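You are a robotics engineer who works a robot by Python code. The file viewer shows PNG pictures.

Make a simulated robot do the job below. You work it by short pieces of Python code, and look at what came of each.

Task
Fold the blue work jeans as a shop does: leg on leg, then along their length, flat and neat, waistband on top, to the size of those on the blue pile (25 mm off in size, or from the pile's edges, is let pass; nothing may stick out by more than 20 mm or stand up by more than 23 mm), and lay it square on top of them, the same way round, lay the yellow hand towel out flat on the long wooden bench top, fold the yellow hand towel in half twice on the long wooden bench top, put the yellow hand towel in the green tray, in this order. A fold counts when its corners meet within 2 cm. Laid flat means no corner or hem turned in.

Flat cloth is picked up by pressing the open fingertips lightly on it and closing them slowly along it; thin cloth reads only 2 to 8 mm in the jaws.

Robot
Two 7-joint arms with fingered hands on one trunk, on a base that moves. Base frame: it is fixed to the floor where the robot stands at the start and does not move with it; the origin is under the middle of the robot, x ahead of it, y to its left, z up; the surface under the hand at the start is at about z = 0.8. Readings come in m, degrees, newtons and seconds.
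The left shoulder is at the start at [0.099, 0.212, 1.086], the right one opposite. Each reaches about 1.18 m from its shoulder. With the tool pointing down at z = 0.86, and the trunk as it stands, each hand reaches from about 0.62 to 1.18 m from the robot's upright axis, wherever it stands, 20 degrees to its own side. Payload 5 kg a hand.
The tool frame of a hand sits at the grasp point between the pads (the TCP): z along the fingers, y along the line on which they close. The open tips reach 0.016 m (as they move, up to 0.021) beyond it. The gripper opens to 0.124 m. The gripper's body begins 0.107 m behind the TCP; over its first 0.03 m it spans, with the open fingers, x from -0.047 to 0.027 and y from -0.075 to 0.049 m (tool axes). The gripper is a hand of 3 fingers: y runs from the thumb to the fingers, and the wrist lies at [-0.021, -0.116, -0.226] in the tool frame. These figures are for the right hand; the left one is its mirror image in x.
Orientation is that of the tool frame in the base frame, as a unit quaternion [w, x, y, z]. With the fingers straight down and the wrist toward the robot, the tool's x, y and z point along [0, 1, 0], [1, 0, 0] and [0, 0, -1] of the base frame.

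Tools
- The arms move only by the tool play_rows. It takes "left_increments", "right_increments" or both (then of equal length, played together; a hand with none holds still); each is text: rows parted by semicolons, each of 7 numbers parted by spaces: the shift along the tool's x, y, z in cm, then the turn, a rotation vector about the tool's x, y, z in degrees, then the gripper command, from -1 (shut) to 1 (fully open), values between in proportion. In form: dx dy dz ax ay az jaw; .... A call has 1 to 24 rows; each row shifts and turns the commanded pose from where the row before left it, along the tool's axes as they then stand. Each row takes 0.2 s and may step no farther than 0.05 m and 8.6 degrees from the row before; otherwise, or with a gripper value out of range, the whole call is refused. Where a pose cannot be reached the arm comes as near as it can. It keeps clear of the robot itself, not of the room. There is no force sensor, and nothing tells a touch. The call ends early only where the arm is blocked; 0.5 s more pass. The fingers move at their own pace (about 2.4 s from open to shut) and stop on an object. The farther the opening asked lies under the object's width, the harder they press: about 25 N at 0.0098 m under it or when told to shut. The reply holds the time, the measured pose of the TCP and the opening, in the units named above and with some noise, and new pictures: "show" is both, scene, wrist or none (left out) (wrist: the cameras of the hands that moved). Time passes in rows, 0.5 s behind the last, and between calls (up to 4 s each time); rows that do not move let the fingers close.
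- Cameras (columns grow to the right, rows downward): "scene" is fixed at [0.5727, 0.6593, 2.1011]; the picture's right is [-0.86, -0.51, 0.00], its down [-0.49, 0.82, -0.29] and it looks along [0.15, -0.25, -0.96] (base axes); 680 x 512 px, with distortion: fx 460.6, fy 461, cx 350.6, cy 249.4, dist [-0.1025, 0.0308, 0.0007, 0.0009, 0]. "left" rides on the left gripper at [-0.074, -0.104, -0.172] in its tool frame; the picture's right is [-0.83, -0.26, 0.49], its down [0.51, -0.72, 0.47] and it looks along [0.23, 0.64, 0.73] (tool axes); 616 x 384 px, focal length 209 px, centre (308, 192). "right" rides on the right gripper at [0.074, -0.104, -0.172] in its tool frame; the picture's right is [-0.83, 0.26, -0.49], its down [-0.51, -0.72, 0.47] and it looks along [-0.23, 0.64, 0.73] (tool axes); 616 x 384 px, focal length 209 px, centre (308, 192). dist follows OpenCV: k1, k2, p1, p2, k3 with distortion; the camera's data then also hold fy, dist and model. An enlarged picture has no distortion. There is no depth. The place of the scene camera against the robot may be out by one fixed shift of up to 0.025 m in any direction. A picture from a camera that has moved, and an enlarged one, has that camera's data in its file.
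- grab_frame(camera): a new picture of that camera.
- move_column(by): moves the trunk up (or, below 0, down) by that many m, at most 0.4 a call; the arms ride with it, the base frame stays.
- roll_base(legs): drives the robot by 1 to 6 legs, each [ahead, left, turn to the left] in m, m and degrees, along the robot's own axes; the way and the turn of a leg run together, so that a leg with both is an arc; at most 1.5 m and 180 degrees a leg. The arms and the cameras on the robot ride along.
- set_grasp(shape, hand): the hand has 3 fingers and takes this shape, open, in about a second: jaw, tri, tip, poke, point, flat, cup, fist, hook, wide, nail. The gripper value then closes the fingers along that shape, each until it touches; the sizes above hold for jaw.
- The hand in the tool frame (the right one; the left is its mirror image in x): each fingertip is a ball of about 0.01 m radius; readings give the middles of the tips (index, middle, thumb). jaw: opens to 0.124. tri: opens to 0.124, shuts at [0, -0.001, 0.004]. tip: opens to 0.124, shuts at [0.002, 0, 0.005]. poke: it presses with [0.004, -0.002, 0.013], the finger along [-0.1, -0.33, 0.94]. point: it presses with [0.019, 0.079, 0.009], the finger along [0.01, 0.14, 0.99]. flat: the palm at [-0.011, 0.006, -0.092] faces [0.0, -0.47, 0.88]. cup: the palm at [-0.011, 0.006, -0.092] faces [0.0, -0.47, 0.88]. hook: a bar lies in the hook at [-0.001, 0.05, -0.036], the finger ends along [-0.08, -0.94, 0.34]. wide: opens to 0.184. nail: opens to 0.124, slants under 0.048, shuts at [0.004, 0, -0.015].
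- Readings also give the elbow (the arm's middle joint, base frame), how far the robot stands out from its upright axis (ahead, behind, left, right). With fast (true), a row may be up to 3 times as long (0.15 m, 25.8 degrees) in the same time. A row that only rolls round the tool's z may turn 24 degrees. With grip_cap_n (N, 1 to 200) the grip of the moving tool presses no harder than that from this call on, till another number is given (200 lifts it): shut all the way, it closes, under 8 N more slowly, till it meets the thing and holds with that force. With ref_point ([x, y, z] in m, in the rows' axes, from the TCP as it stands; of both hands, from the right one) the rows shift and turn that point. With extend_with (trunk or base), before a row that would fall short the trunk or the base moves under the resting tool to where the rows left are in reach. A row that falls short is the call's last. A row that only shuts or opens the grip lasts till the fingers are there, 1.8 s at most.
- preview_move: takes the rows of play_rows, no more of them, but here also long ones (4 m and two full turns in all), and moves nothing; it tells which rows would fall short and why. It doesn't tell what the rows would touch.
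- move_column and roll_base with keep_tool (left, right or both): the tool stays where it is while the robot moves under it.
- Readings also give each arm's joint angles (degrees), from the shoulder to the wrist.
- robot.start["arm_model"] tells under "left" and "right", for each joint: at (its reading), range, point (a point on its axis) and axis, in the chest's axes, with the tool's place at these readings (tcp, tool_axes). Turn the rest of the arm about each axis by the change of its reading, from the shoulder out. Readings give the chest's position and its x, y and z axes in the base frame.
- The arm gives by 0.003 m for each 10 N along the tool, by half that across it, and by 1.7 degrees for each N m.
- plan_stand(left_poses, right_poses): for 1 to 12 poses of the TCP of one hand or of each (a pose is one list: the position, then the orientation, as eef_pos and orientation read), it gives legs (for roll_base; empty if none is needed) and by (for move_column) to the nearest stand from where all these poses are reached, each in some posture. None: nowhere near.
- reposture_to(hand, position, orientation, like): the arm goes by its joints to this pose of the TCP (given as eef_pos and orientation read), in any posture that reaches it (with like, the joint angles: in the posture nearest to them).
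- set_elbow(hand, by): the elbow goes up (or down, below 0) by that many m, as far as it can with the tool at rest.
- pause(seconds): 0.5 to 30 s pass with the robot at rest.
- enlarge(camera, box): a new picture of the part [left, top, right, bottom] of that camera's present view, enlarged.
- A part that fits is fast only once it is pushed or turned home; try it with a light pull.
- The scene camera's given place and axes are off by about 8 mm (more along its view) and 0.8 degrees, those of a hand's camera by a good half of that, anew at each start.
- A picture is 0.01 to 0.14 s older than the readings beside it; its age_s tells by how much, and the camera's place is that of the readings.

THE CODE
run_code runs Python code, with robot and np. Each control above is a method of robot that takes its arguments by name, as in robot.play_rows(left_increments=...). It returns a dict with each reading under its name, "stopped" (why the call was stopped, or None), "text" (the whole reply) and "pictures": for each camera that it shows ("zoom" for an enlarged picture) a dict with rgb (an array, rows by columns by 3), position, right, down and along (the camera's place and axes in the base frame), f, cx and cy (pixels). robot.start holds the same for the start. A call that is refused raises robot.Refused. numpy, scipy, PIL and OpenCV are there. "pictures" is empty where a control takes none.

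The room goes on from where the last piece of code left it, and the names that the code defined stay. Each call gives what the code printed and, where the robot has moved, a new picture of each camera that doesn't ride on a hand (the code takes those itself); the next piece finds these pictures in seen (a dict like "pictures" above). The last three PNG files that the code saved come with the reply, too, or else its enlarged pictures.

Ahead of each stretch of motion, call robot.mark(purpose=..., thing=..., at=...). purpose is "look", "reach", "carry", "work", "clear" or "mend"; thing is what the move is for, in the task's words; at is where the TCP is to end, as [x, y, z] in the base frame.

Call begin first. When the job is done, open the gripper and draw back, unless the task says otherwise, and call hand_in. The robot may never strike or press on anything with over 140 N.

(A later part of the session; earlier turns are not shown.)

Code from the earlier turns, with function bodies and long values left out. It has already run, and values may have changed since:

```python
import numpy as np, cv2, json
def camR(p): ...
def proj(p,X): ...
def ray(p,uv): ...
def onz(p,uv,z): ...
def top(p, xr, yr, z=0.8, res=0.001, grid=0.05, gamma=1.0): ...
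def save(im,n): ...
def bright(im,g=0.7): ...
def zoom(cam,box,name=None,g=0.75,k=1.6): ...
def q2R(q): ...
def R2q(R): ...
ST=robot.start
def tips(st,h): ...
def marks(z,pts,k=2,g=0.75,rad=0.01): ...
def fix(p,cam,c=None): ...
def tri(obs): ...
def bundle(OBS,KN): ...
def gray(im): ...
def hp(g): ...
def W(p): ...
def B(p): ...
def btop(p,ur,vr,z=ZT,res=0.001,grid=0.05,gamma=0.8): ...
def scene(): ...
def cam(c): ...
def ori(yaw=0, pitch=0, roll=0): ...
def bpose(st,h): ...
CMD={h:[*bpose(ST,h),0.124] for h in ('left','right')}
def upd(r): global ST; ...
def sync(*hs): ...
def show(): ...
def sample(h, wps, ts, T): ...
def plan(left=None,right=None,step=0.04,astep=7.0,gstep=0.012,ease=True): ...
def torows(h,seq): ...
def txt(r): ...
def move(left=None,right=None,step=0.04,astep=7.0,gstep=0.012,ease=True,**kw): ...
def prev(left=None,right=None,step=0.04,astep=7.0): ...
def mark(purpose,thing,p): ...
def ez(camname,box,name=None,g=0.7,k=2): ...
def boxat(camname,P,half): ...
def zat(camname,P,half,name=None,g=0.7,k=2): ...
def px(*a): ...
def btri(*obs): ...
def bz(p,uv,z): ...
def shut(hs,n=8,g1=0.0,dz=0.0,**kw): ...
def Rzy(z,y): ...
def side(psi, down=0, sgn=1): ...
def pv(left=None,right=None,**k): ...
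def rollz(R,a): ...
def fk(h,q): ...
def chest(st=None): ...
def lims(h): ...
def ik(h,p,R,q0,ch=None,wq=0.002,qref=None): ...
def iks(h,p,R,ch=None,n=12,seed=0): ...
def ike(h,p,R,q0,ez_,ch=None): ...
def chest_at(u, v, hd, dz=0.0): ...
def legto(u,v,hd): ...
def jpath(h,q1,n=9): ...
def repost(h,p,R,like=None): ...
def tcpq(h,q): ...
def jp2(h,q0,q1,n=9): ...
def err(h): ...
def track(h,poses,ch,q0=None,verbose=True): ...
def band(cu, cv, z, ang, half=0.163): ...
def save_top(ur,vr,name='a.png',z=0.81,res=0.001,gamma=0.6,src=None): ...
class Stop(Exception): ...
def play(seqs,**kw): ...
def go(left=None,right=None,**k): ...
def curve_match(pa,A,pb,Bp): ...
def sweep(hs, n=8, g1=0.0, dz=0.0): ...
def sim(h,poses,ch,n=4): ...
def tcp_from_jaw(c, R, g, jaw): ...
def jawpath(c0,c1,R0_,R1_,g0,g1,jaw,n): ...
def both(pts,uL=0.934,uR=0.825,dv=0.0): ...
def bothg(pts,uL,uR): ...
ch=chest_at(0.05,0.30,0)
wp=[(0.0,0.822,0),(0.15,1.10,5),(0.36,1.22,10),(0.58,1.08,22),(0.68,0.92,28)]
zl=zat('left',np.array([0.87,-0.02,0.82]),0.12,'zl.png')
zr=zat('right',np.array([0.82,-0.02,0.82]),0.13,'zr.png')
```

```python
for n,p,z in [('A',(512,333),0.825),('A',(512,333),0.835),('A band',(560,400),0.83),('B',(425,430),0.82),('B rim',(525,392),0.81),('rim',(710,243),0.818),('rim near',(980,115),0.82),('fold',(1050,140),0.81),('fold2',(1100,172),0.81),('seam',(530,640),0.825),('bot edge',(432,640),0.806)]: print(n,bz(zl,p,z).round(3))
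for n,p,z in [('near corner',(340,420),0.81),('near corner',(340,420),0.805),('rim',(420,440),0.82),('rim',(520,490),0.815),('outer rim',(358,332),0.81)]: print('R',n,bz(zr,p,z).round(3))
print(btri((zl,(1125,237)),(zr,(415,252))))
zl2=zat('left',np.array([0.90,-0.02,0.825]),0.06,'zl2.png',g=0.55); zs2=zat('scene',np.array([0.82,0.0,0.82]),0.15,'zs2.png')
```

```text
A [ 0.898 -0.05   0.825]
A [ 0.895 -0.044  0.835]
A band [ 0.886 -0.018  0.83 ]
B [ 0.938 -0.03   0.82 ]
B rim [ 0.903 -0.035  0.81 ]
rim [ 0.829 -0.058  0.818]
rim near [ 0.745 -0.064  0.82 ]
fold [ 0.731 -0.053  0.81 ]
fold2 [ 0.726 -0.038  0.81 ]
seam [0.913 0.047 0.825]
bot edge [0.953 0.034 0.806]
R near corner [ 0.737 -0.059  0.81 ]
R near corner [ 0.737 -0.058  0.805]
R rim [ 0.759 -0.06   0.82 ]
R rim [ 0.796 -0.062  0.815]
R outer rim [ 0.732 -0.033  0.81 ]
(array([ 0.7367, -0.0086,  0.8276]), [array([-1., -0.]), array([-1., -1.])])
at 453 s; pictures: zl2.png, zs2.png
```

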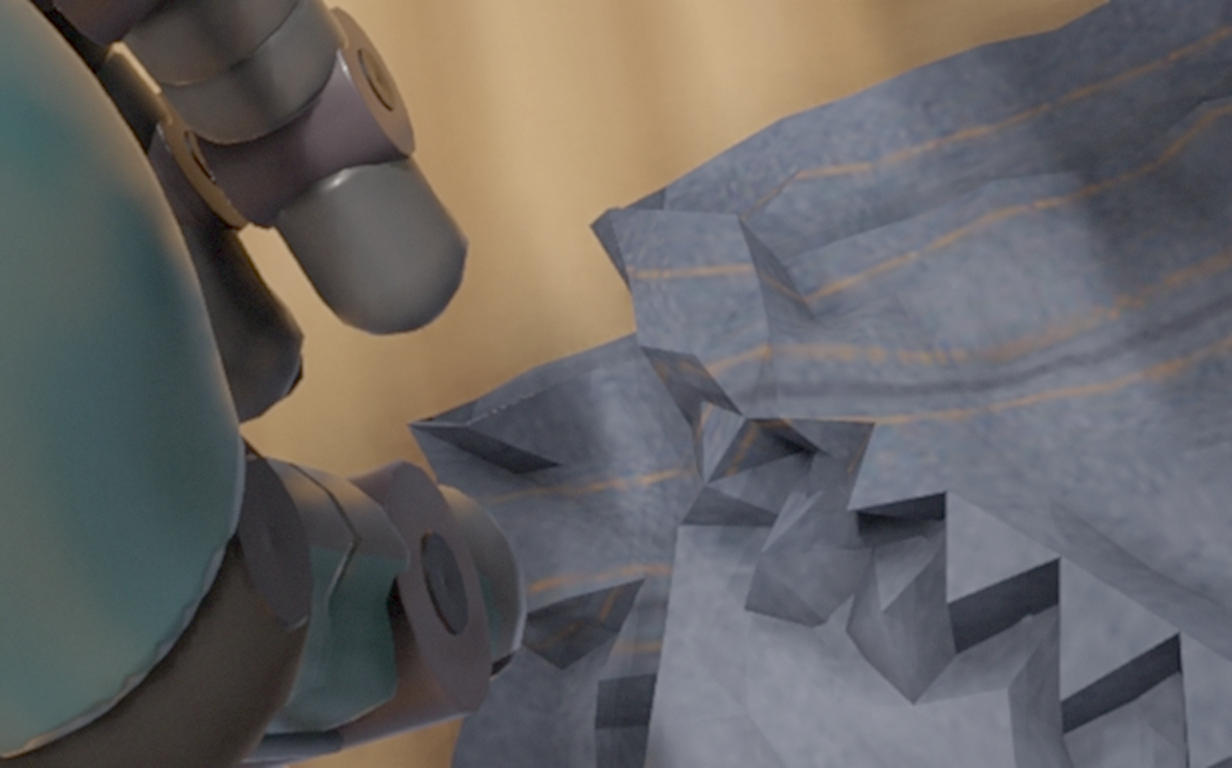

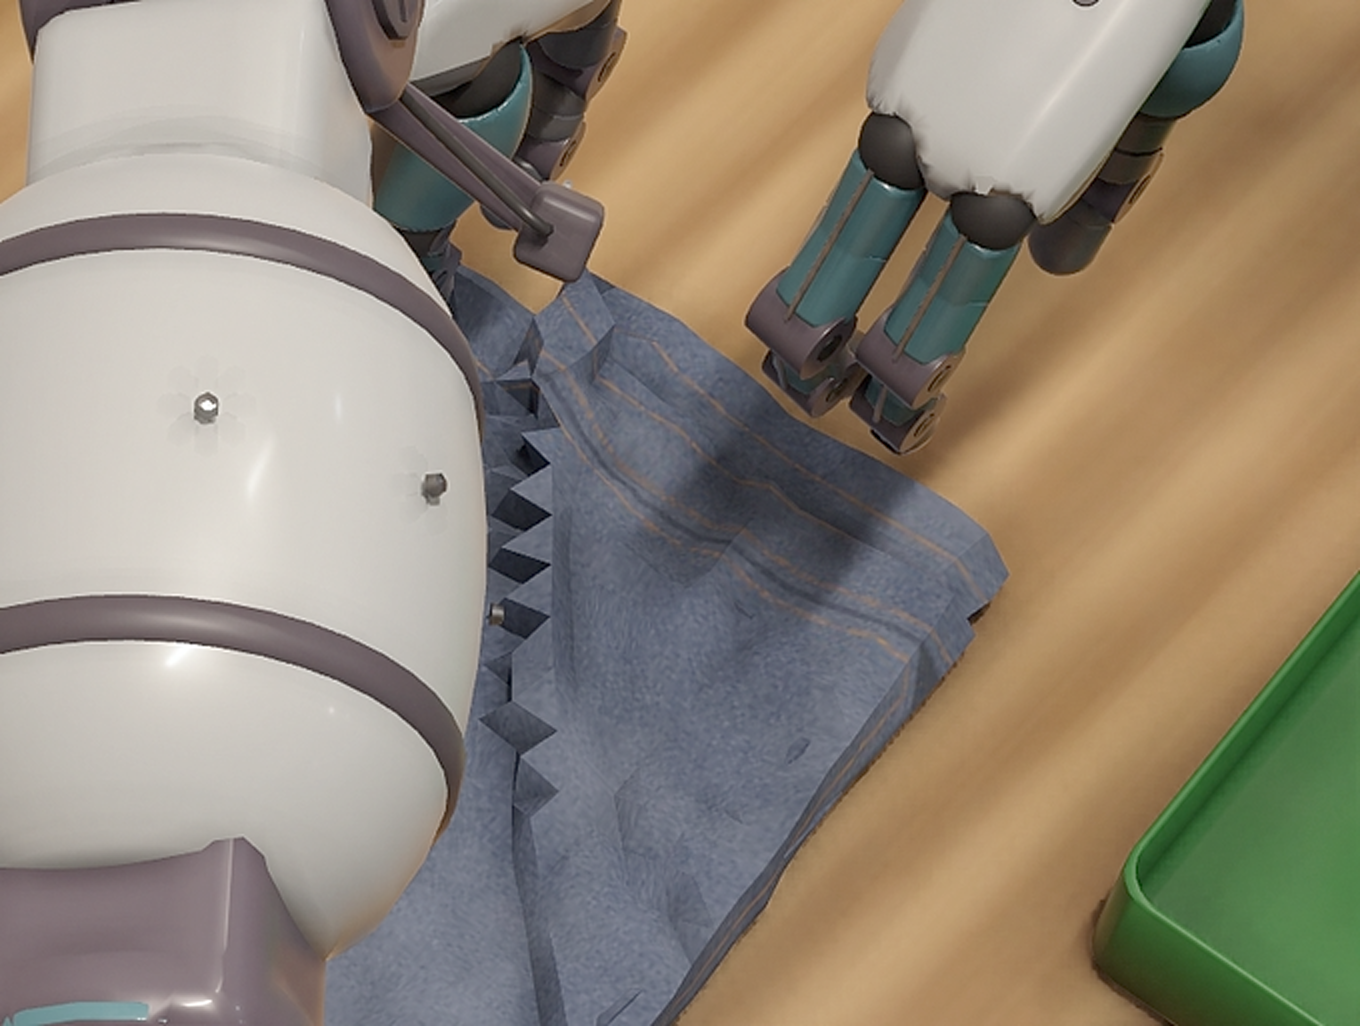

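```python
mark('work','blue work jeans: slide the top waist corner onto the bottom one',(0.905,-0.026,0.822))
RLw=ori(-80,0)
go(left=[((0.872,-0.028,0.865),RLw,0.0),((0.871,-0.031,0.8205),RLw,0.0)],step=0.02)
print(err('left'))
move(left=[((0.905,-0.025,0.8205),RLw,0.0)],step=0.007)
show()
zl2=zat('left',np.array([0.89,-0.02,0.825]),0.09,'zl2.png',g=0.55); zs2=zat('scene',np.array([0.82,0.0,0.82]),0.15,'zs2.png'); zr=zat('right',np.array([0.85,-0.02,0.82]),0.15,'zr.png')
```

```text
[ 0.0001 -0.0025  0.0024]
left p [ 0.9052 -0.0264  0.8217] err [ 0.2 -1.4  1.2] ang 0.2 open 0.0 q [108.7, -11.9, -82.4, 37.5, 96.8, -55.8, -38.8] elb [0.59 0.4  1.08]
right p [ 0.7707 -0.0498  0.9223] err [0.7 0.2 2.3] ang 0.2 open 0.0529 q [104.6, 65.6, -71.4, 90.7, 116.0, -75.7, -63.8] elb [ 0.37 -0.31  1.13]
base [0.0574 0.3157] 0.7000000000000011 trunk [-0.376, 0.187] t 457.3 stopped None
at 457 s; pictures: scene, zl2.png, zs2.png, zr.png
```

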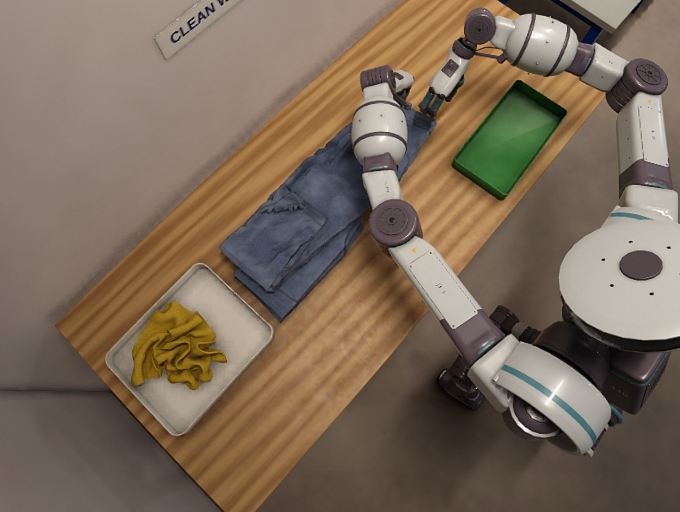

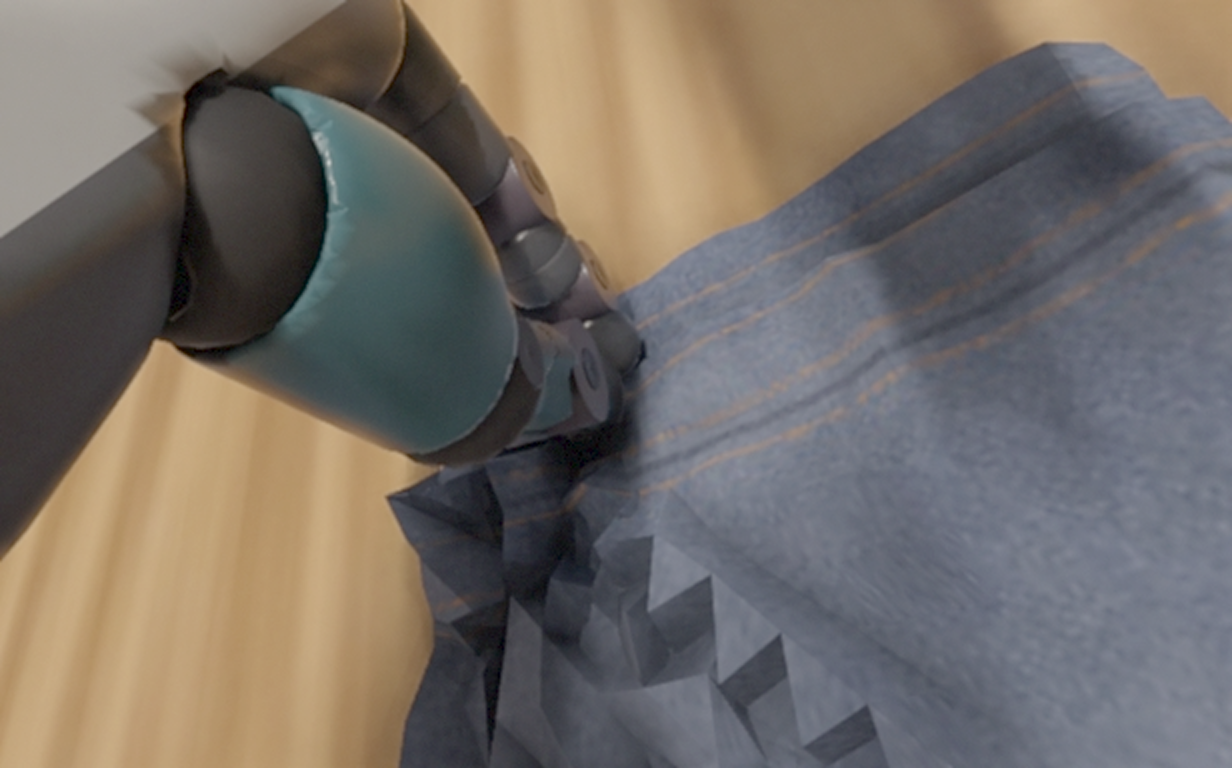

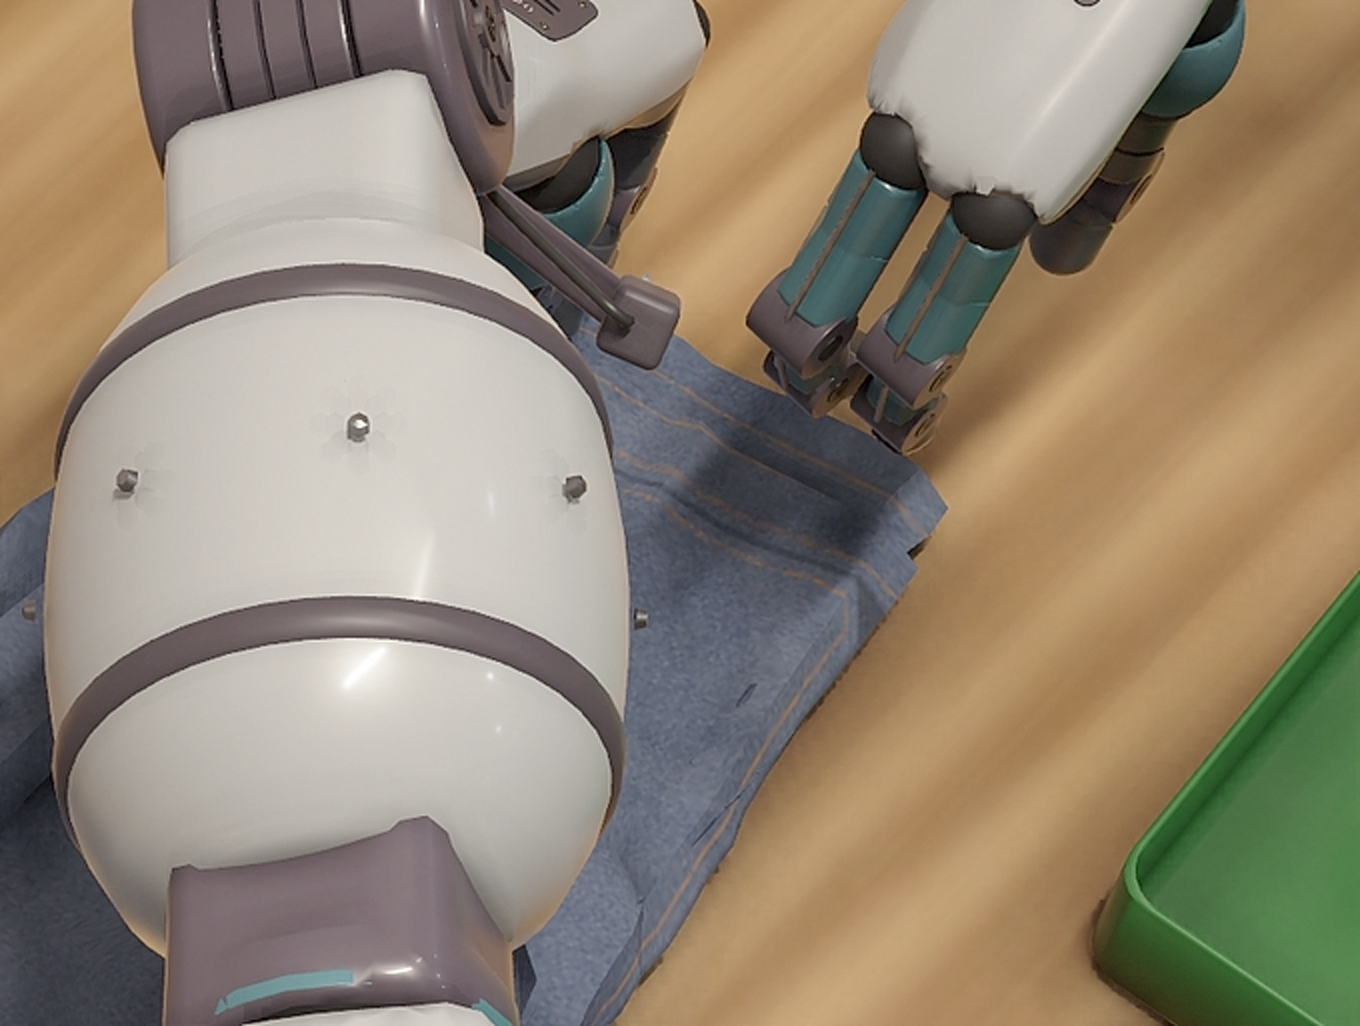

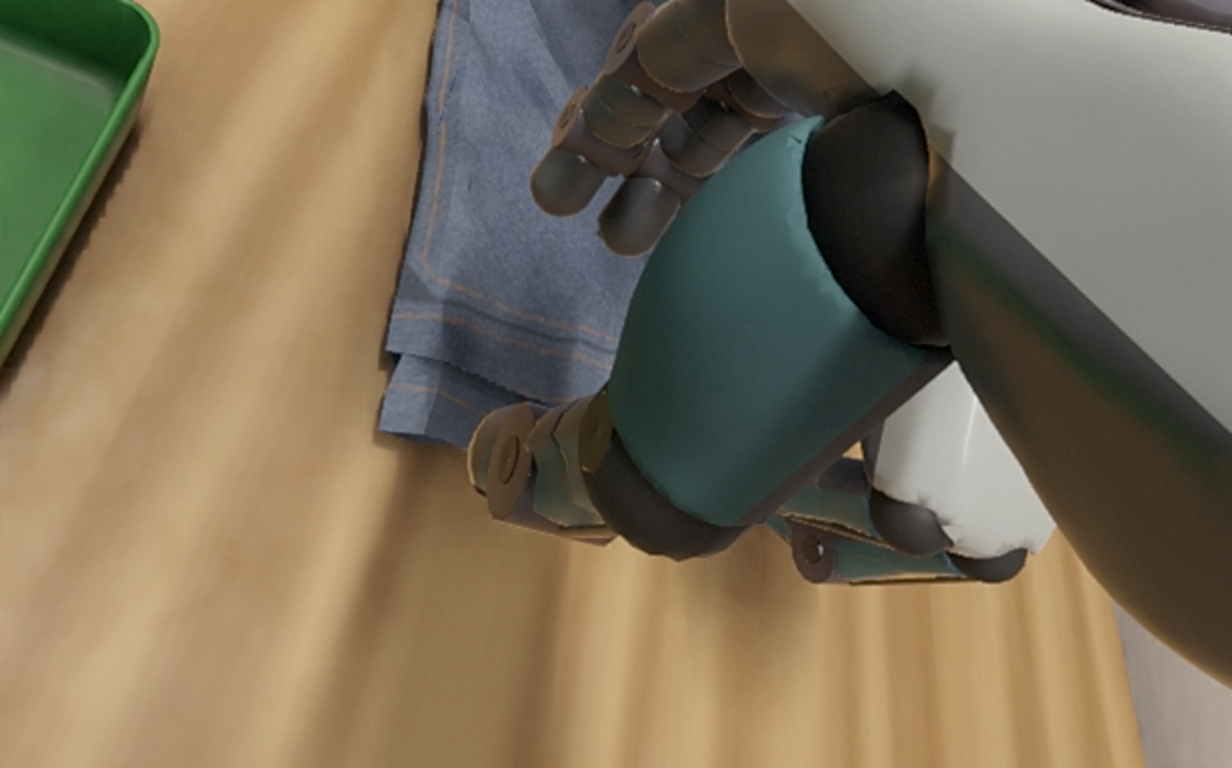

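```python
for n,p,z in [('B',(388,497),0.82),('B rim',(480,462),0.815),('A band?',(505,525),0.82),('A band2',(510,600),0.825),('rim',(760,218),0.818),('rim near',(1050,42),0.82),('fold',(1140,70),0.81),('bot edge',(403,740),0.806)]: print(n,bz(zl2,p,z).round(3))
for n,p,z in [('near corner',(378,430),0.808),('outer rim',(386,350),0.81)]: print('R',n,bz(zr,p,z).round(3))
```

```text
B [ 0.963 -0.015  0.82 ]
B rim [ 0.937 -0.018  0.815]
A band? [0.927 0.002 0.82 ]
A band2 [0.924 0.02  0.825]
rim [ 0.848 -0.054  0.818]
rim near [ 0.774 -0.067  0.82 ]
fold [ 0.76  -0.057  0.81 ]
bot edge [0.97  0.04  0.806]
R near corner [ 0.765 -0.063  0.808]
R outer rim [ 0.759 -0.037  0.81 ]
at 457 s; pictures: none, as the robot has not moved
```

```python
RLw=ori(-80,-2); RRw=ori(92,4)
pl=tcp_from_jaw((0.897,0.024,0.8175),RLw,0.064,'t'); pl[2]=0.8175
pr=tcp_from_jaw((0.789,0.002,0.8175),RRw,0.06,'f'); pr[2]=0.8175
print(pl,pr)
mark('reach','blue work jeans: waistband',pr)
go(left=[((0.905,-0.025,0.85),RLw,0.01),(pl+[0,0,0.038],RLw,0.064),(pl,RLw,0.064)],right=[(pr+[-0.008,-0.006,0.075],ori(89,2),0.058),(pr+[0,0,0.038],RRw,0.06),(pr,RRw,0.06)],step=0.018,gstep=0.0103)
show()
zl2=zat('left',np.array([0.89,-0.02,0.825]),0.10,'zl2.png',g=0.55); zr=zat('right',np.array([0.81,-0.035,0.82]),0.1,'zr.png',g=0.55)
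```

```text
[ 0.9043 -0.0174  0.8175] [ 0.7904 -0.0382  0.8175]
left p [ 0.9034 -0.0187  0.8187] err [-0.9 -1.2  1.2] ang 0.1 open 0.0585 q [109.3, -11.6, -84.5, 37.8, 97.5, -56.6, -38.0] elb [0.59 0.4  1.09]
right p [ 0.7894 -0.0383  0.8193] err [-1.1 -0.   1.8] ang 0.2 open 0.0583 q [97.5, 60.1, -73.0, 81.8, 119.5, -73.7, -79.2] elb [ 0.39 -0.29  1.08]
base [0.0574 0.3157] 0.7000000000000011 trunk [-0.376, 0.187] t 459.9 stopped None
at 460 s; pictures: scene, zl2.png, zr.png
```

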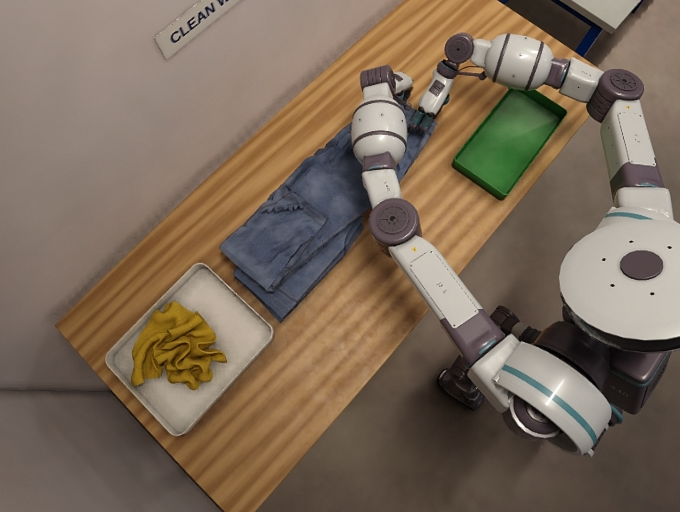

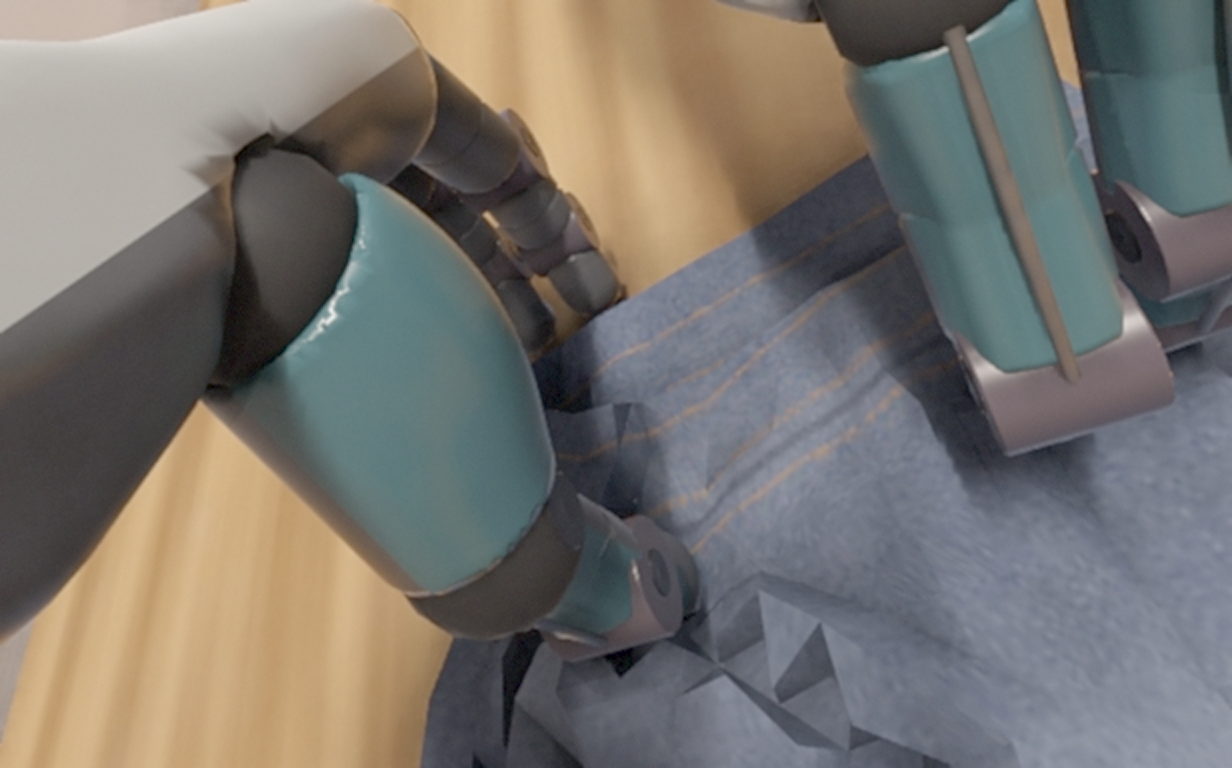

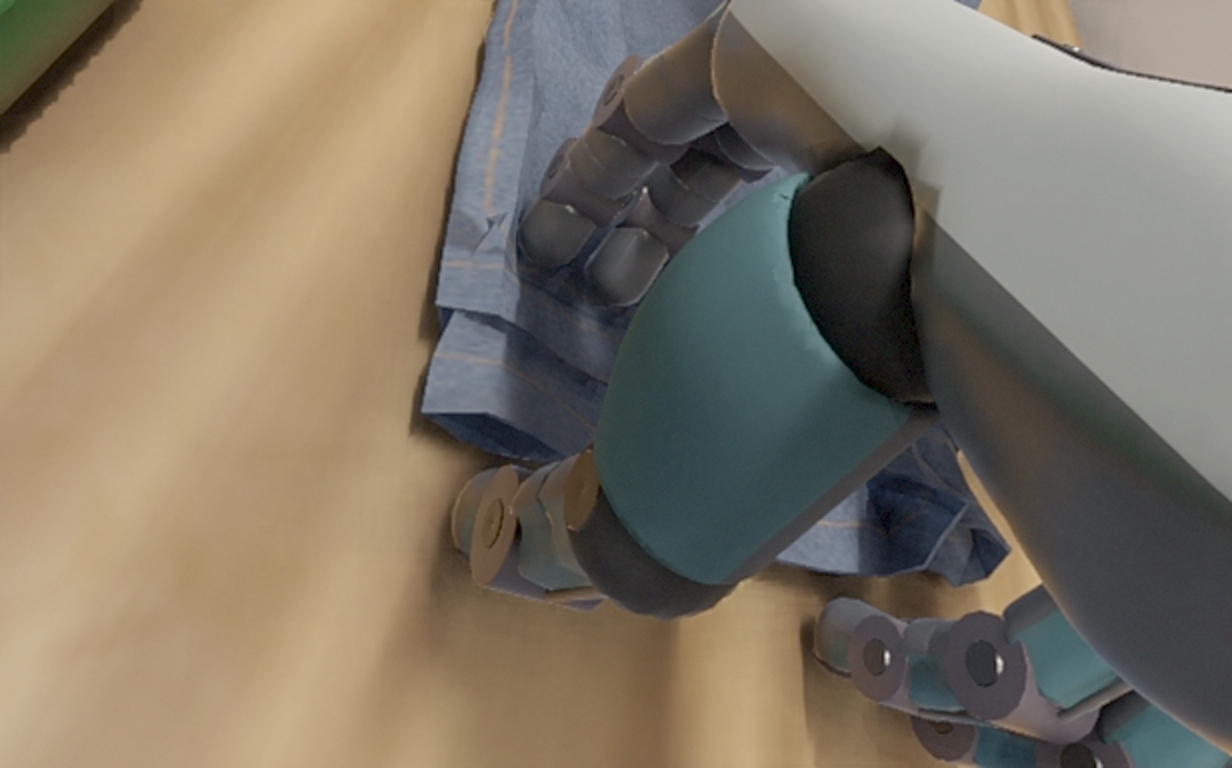

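```python
CMD['left'][2]=0.06
sweep({'left':-0.65,'right':0.65},10,dz=-0.0012)
show()
zl2=zat('left',np.array([0.89,-0.0,0.825]),0.10,'zl2.png',g=0.55); zr=zat('right',np.array([0.84,-0.015,0.82]),0.12,'zr.png',g=0.55)
```

```text
left p [ 0.9015 -0.0002  0.8203] err [ 0.6 -1.9  3.3] ang 0.2 open 0.0096 q [109.1, -8.2, -84.5, 42.8, 96.5, -56.4, -36.0] elb [0.6  0.43 1.09]
right p [ 0.7889 -0.0188  0.8229] err [-0.8 -0.   5.2] ang 0.2 open 0.0001 q [97.3, 59.5, -72.7, 83.4, 118.6, -72.7, -77.1] elb [ 0.4  -0.29  1.08]
base [0.0574 0.3157] 0.7000000000000011 trunk [-0.376, 0.187] t 462.8 stopped None
at 464 s; pictures: scene, zl2.png, zr.png
```

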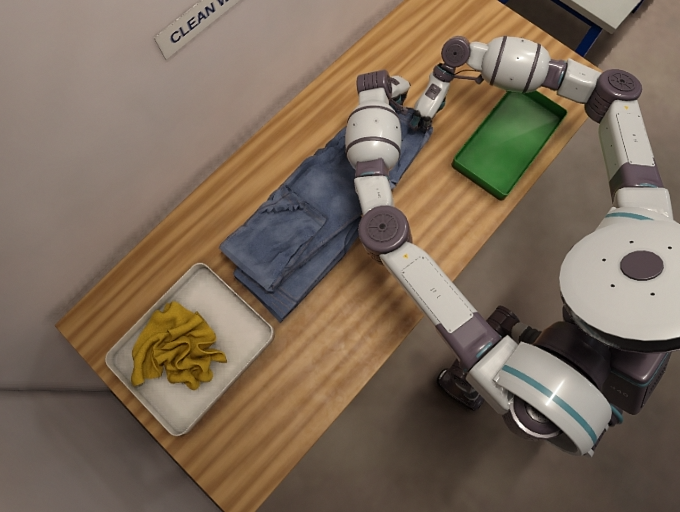

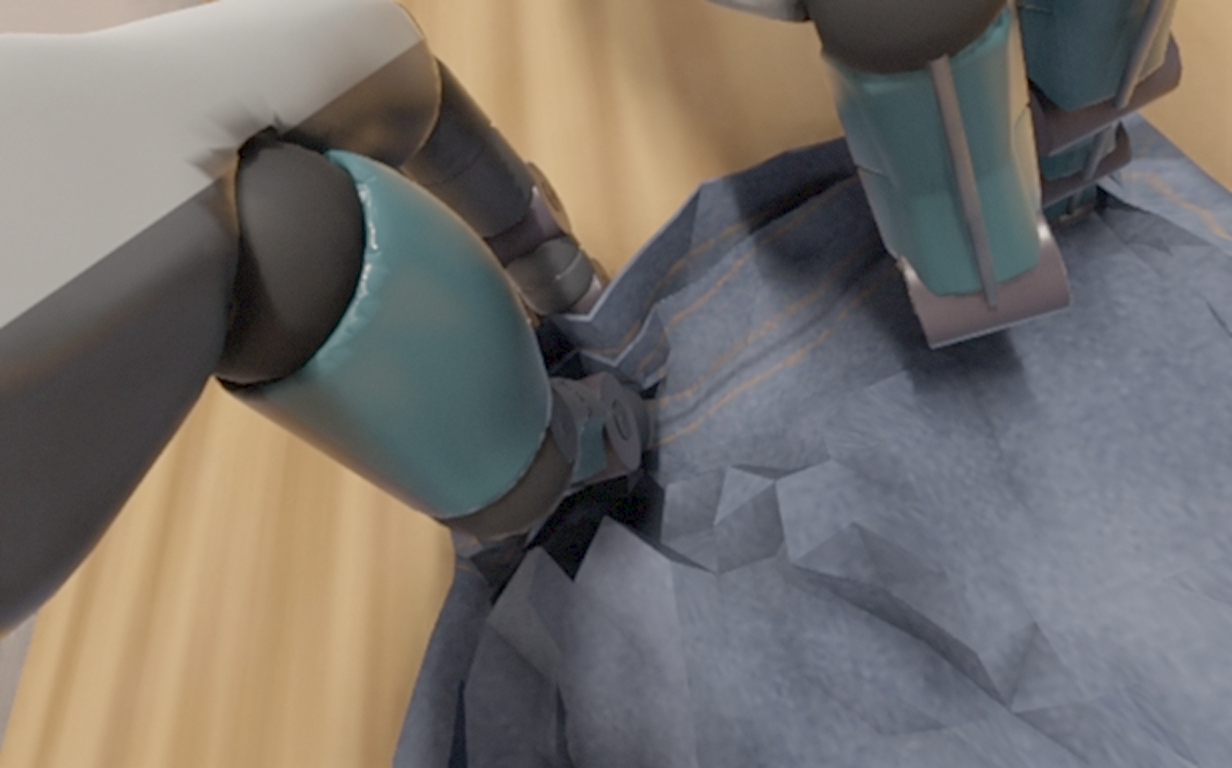

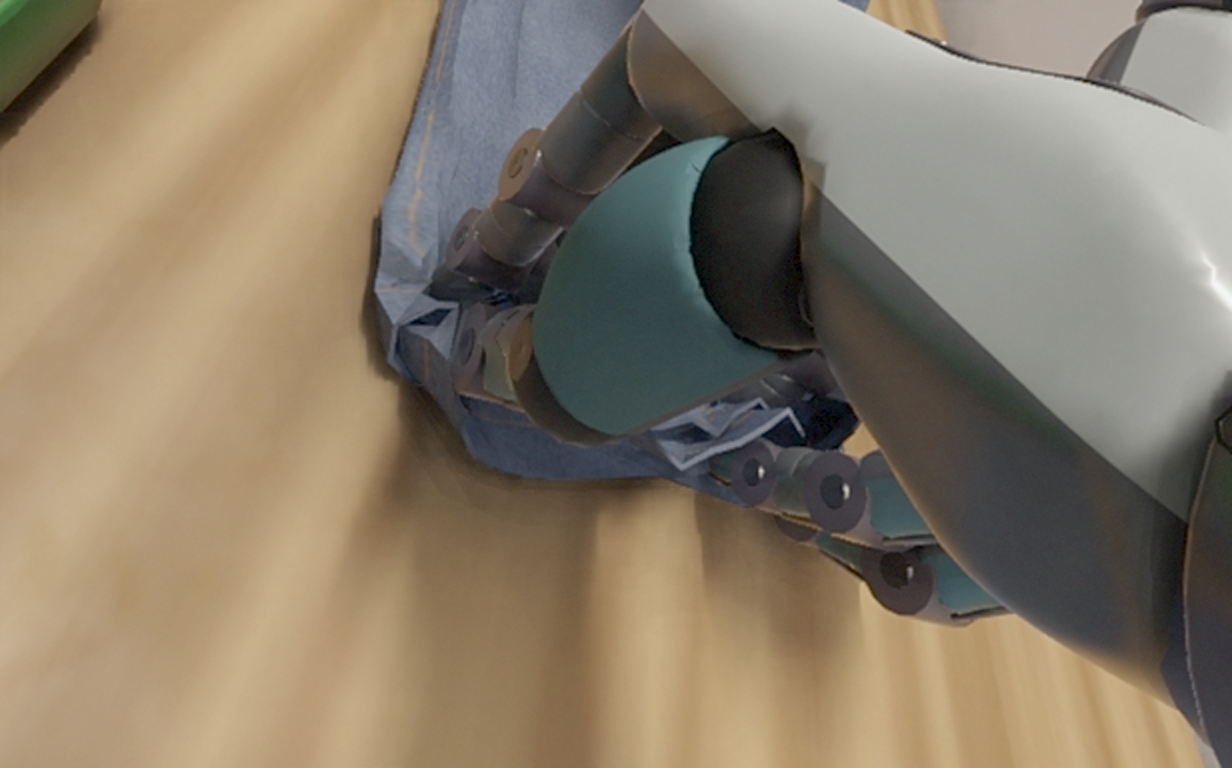

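```python
zr=zat('right',np.array([0.79,-0.02,0.82]),0.05,'zr.png',g=0.5); zr2=zat('right',np.array([0.89,-0.01,0.82]),0.06,'zr2.png',g=0.5); zs=zat('scene',np.array([0.82,-0.01,0.82]),0.09,'zs.png',g=0.5)
print([B(t).round(4) for t in tips(ST,'left')],[B(t).round(4) for t in tips(ST,'right')])
```

```text
[array([ 0.8956, -0.0133,  0.816 ]), array([ 0.9171, -0.0053,  0.8175]), array([0.899 , 0.0089, 0.8206])] [array([ 0.7795, -0.0102,  0.8168]), array([ 0.805 , -0.0064,  0.8191]), array([ 0.7895, -0.0322,  0.819 ])]
at 464 s; pictures: zr.png, zr2.png, zs.png
```

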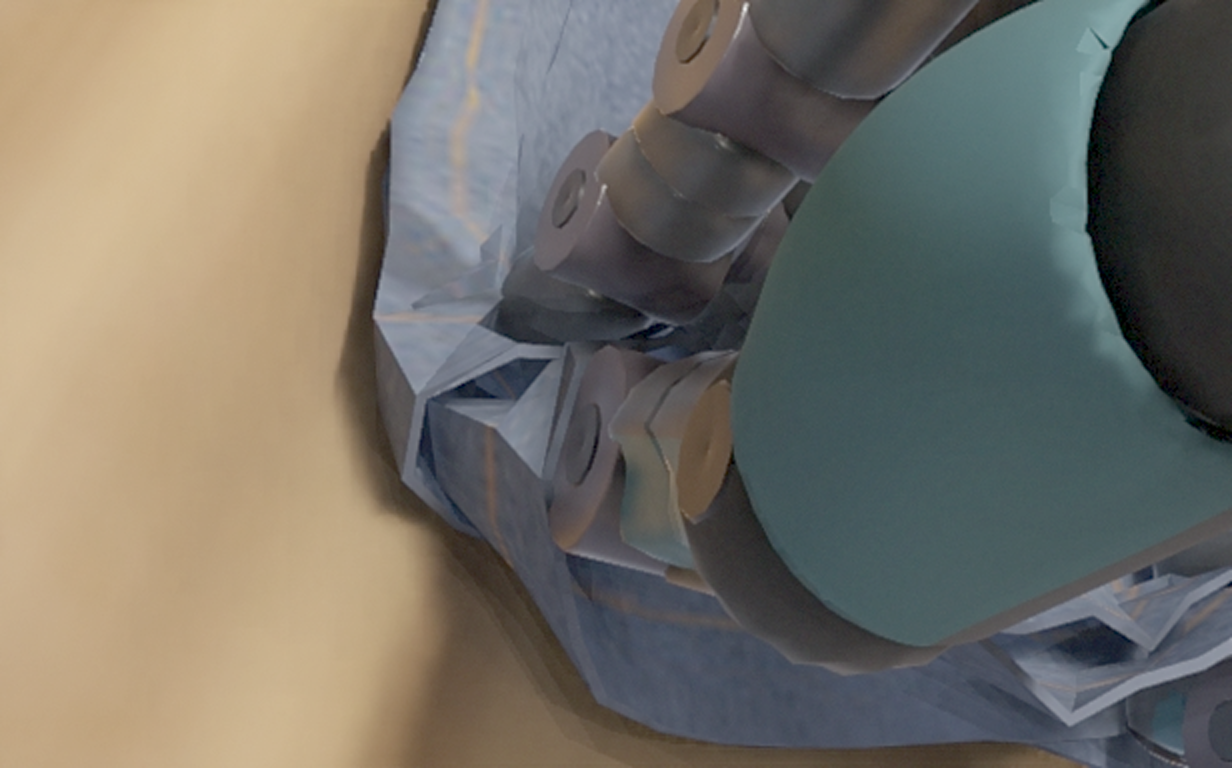

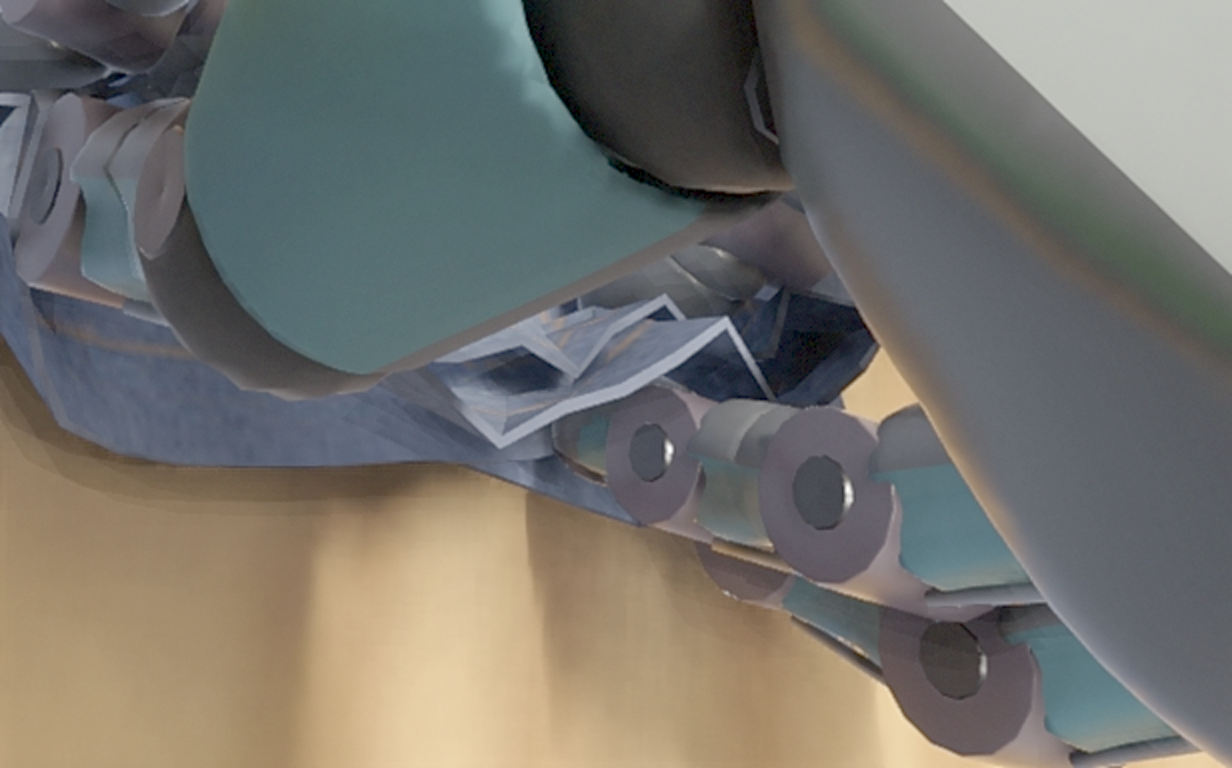

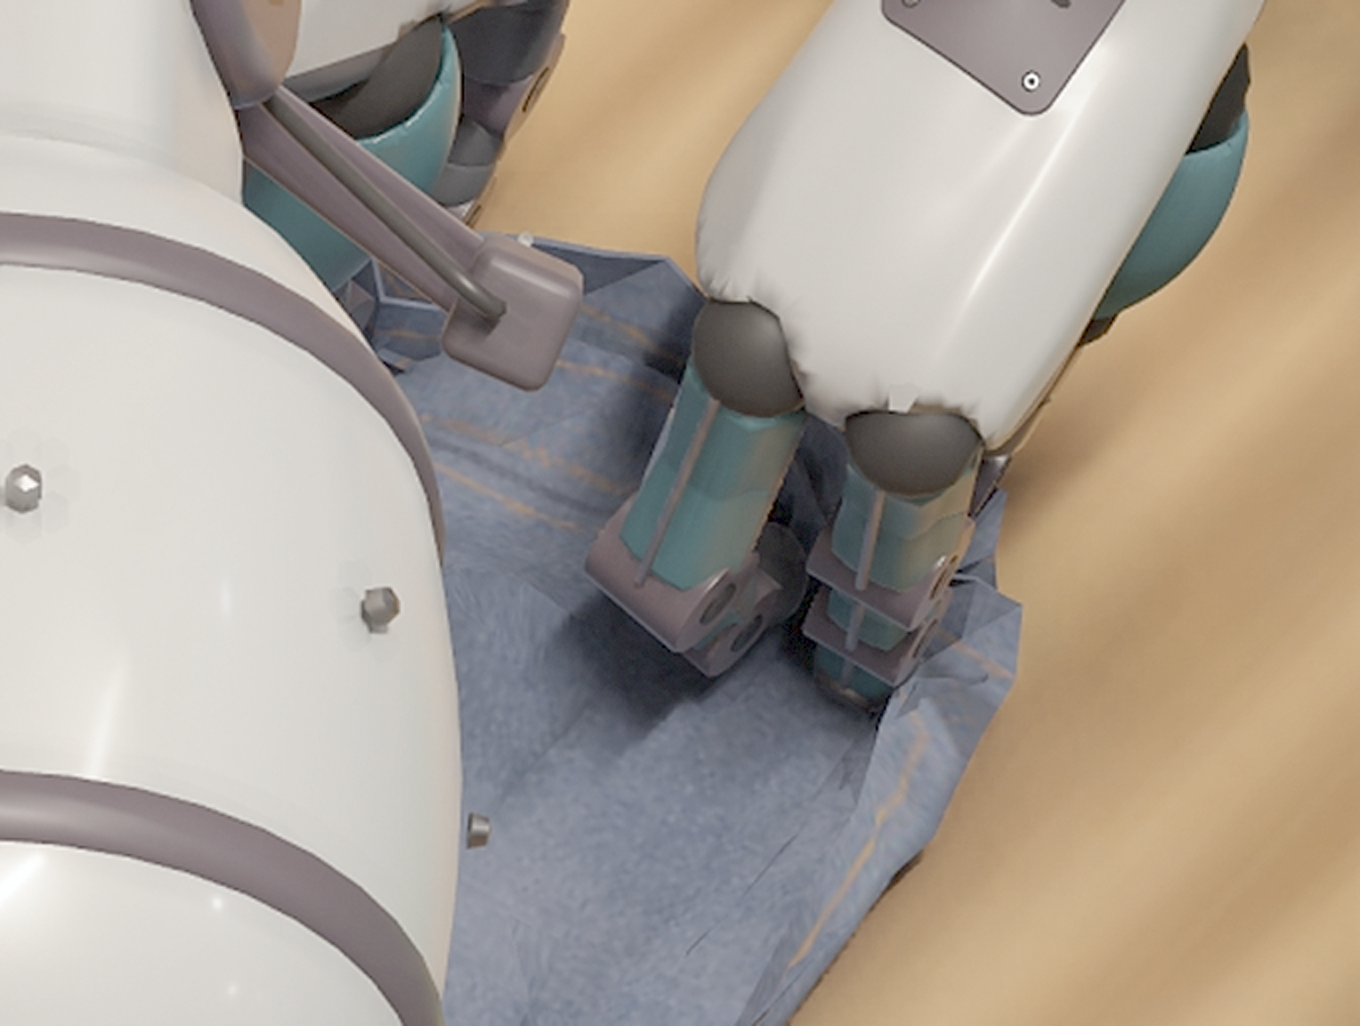

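```python
for p in [(60,425),(170,463),(460,460),(560,500),(640,525)]: print(p,bz(zr2,p,0.808).round(3))
for p in [(405,480),(470,533),(600,700),(720,742),(570,580),(720,625)]: print(p,bz(zr,p,0.808).round(3))
for p in [(725,318),(500,447),(665,297),(880,350)]: print(p,bz(zr2,p,0.83).round(3))
```

```text
(60, 425) [ 0.804 -0.053  0.808]
(170, 463) [ 0.821 -0.05   0.808]
(460, 460) [ 0.87  -0.028  0.808]
(560, 500) [ 0.89  -0.025  0.808]
(640, 525) [ 0.907 -0.022  0.808]
(405, 480) [ 0.771 -0.039  0.808]
(470, 533) [ 0.781 -0.041  0.808]
(600, 700) [ 0.804 -0.052  0.808]
(720, 742) [ 0.822 -0.05   0.808]
(570, 580) [ 0.796 -0.04   0.808]
(720, 625) [ 0.818 -0.036  0.808]
(725, 318) [0.903 0.005 0.83 ]
(500, 447) [ 0.858 -0.036  0.83 ]
(665, 297) [0.889 0.002 0.83 ]
(880, 350) [0.94  0.018 0.83 ]
at 464 s; pictures: none, as the robot has not moved
```

```python
mark('work','blue work jeans: fold the waist over',(0.78,0.0,0.89))
go(left=[((0.901,0.004,0.85),ori(-80,0),0),((0.895,0.015,0.89),ori(-81,0),0)],right=[((0.789,-0.016,0.85),ori(92,2),0),((0.783,-0.005,0.89),ori(92,0),0)],step=0.013)
show()
zr=zat('right',np.array([0.85,0.0,0.85]),0.13,'zr.png',g=0.5); zl=zat('left',np.array([0.87,0.03,0.85]),0.15,'zl.png',g=0.5); zs=zat('scene',np.array([0.82,0.03,0.84]),0.16,'zs.png',g=0.5)
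```

```text
left p [0.896  0.0147 0.8913] err [ 1.  -0.3  1.3] ang 0.4 open 0.001 q [112.8, -3.3, -82.8, 51.6, 97.5, -58.2, -32.0] elb [0.61 0.47 1.12]
right p [ 0.7845 -0.0063  0.8927] err [ 1.5 -1.3  2.7] ang 0.3 open 0.0001 q [103.4, 60.5, -72.7, 89.1, 115.2, -76.1, -68.2] elb [ 0.4  -0.29  1.11]
base [0.0574 0.3157] 0.7000000000000011 trunk [-0.376, 0.187] t 465.7 stopped None
at 466 s; pictures: scene, zr.png, zl.png, zs.png
```

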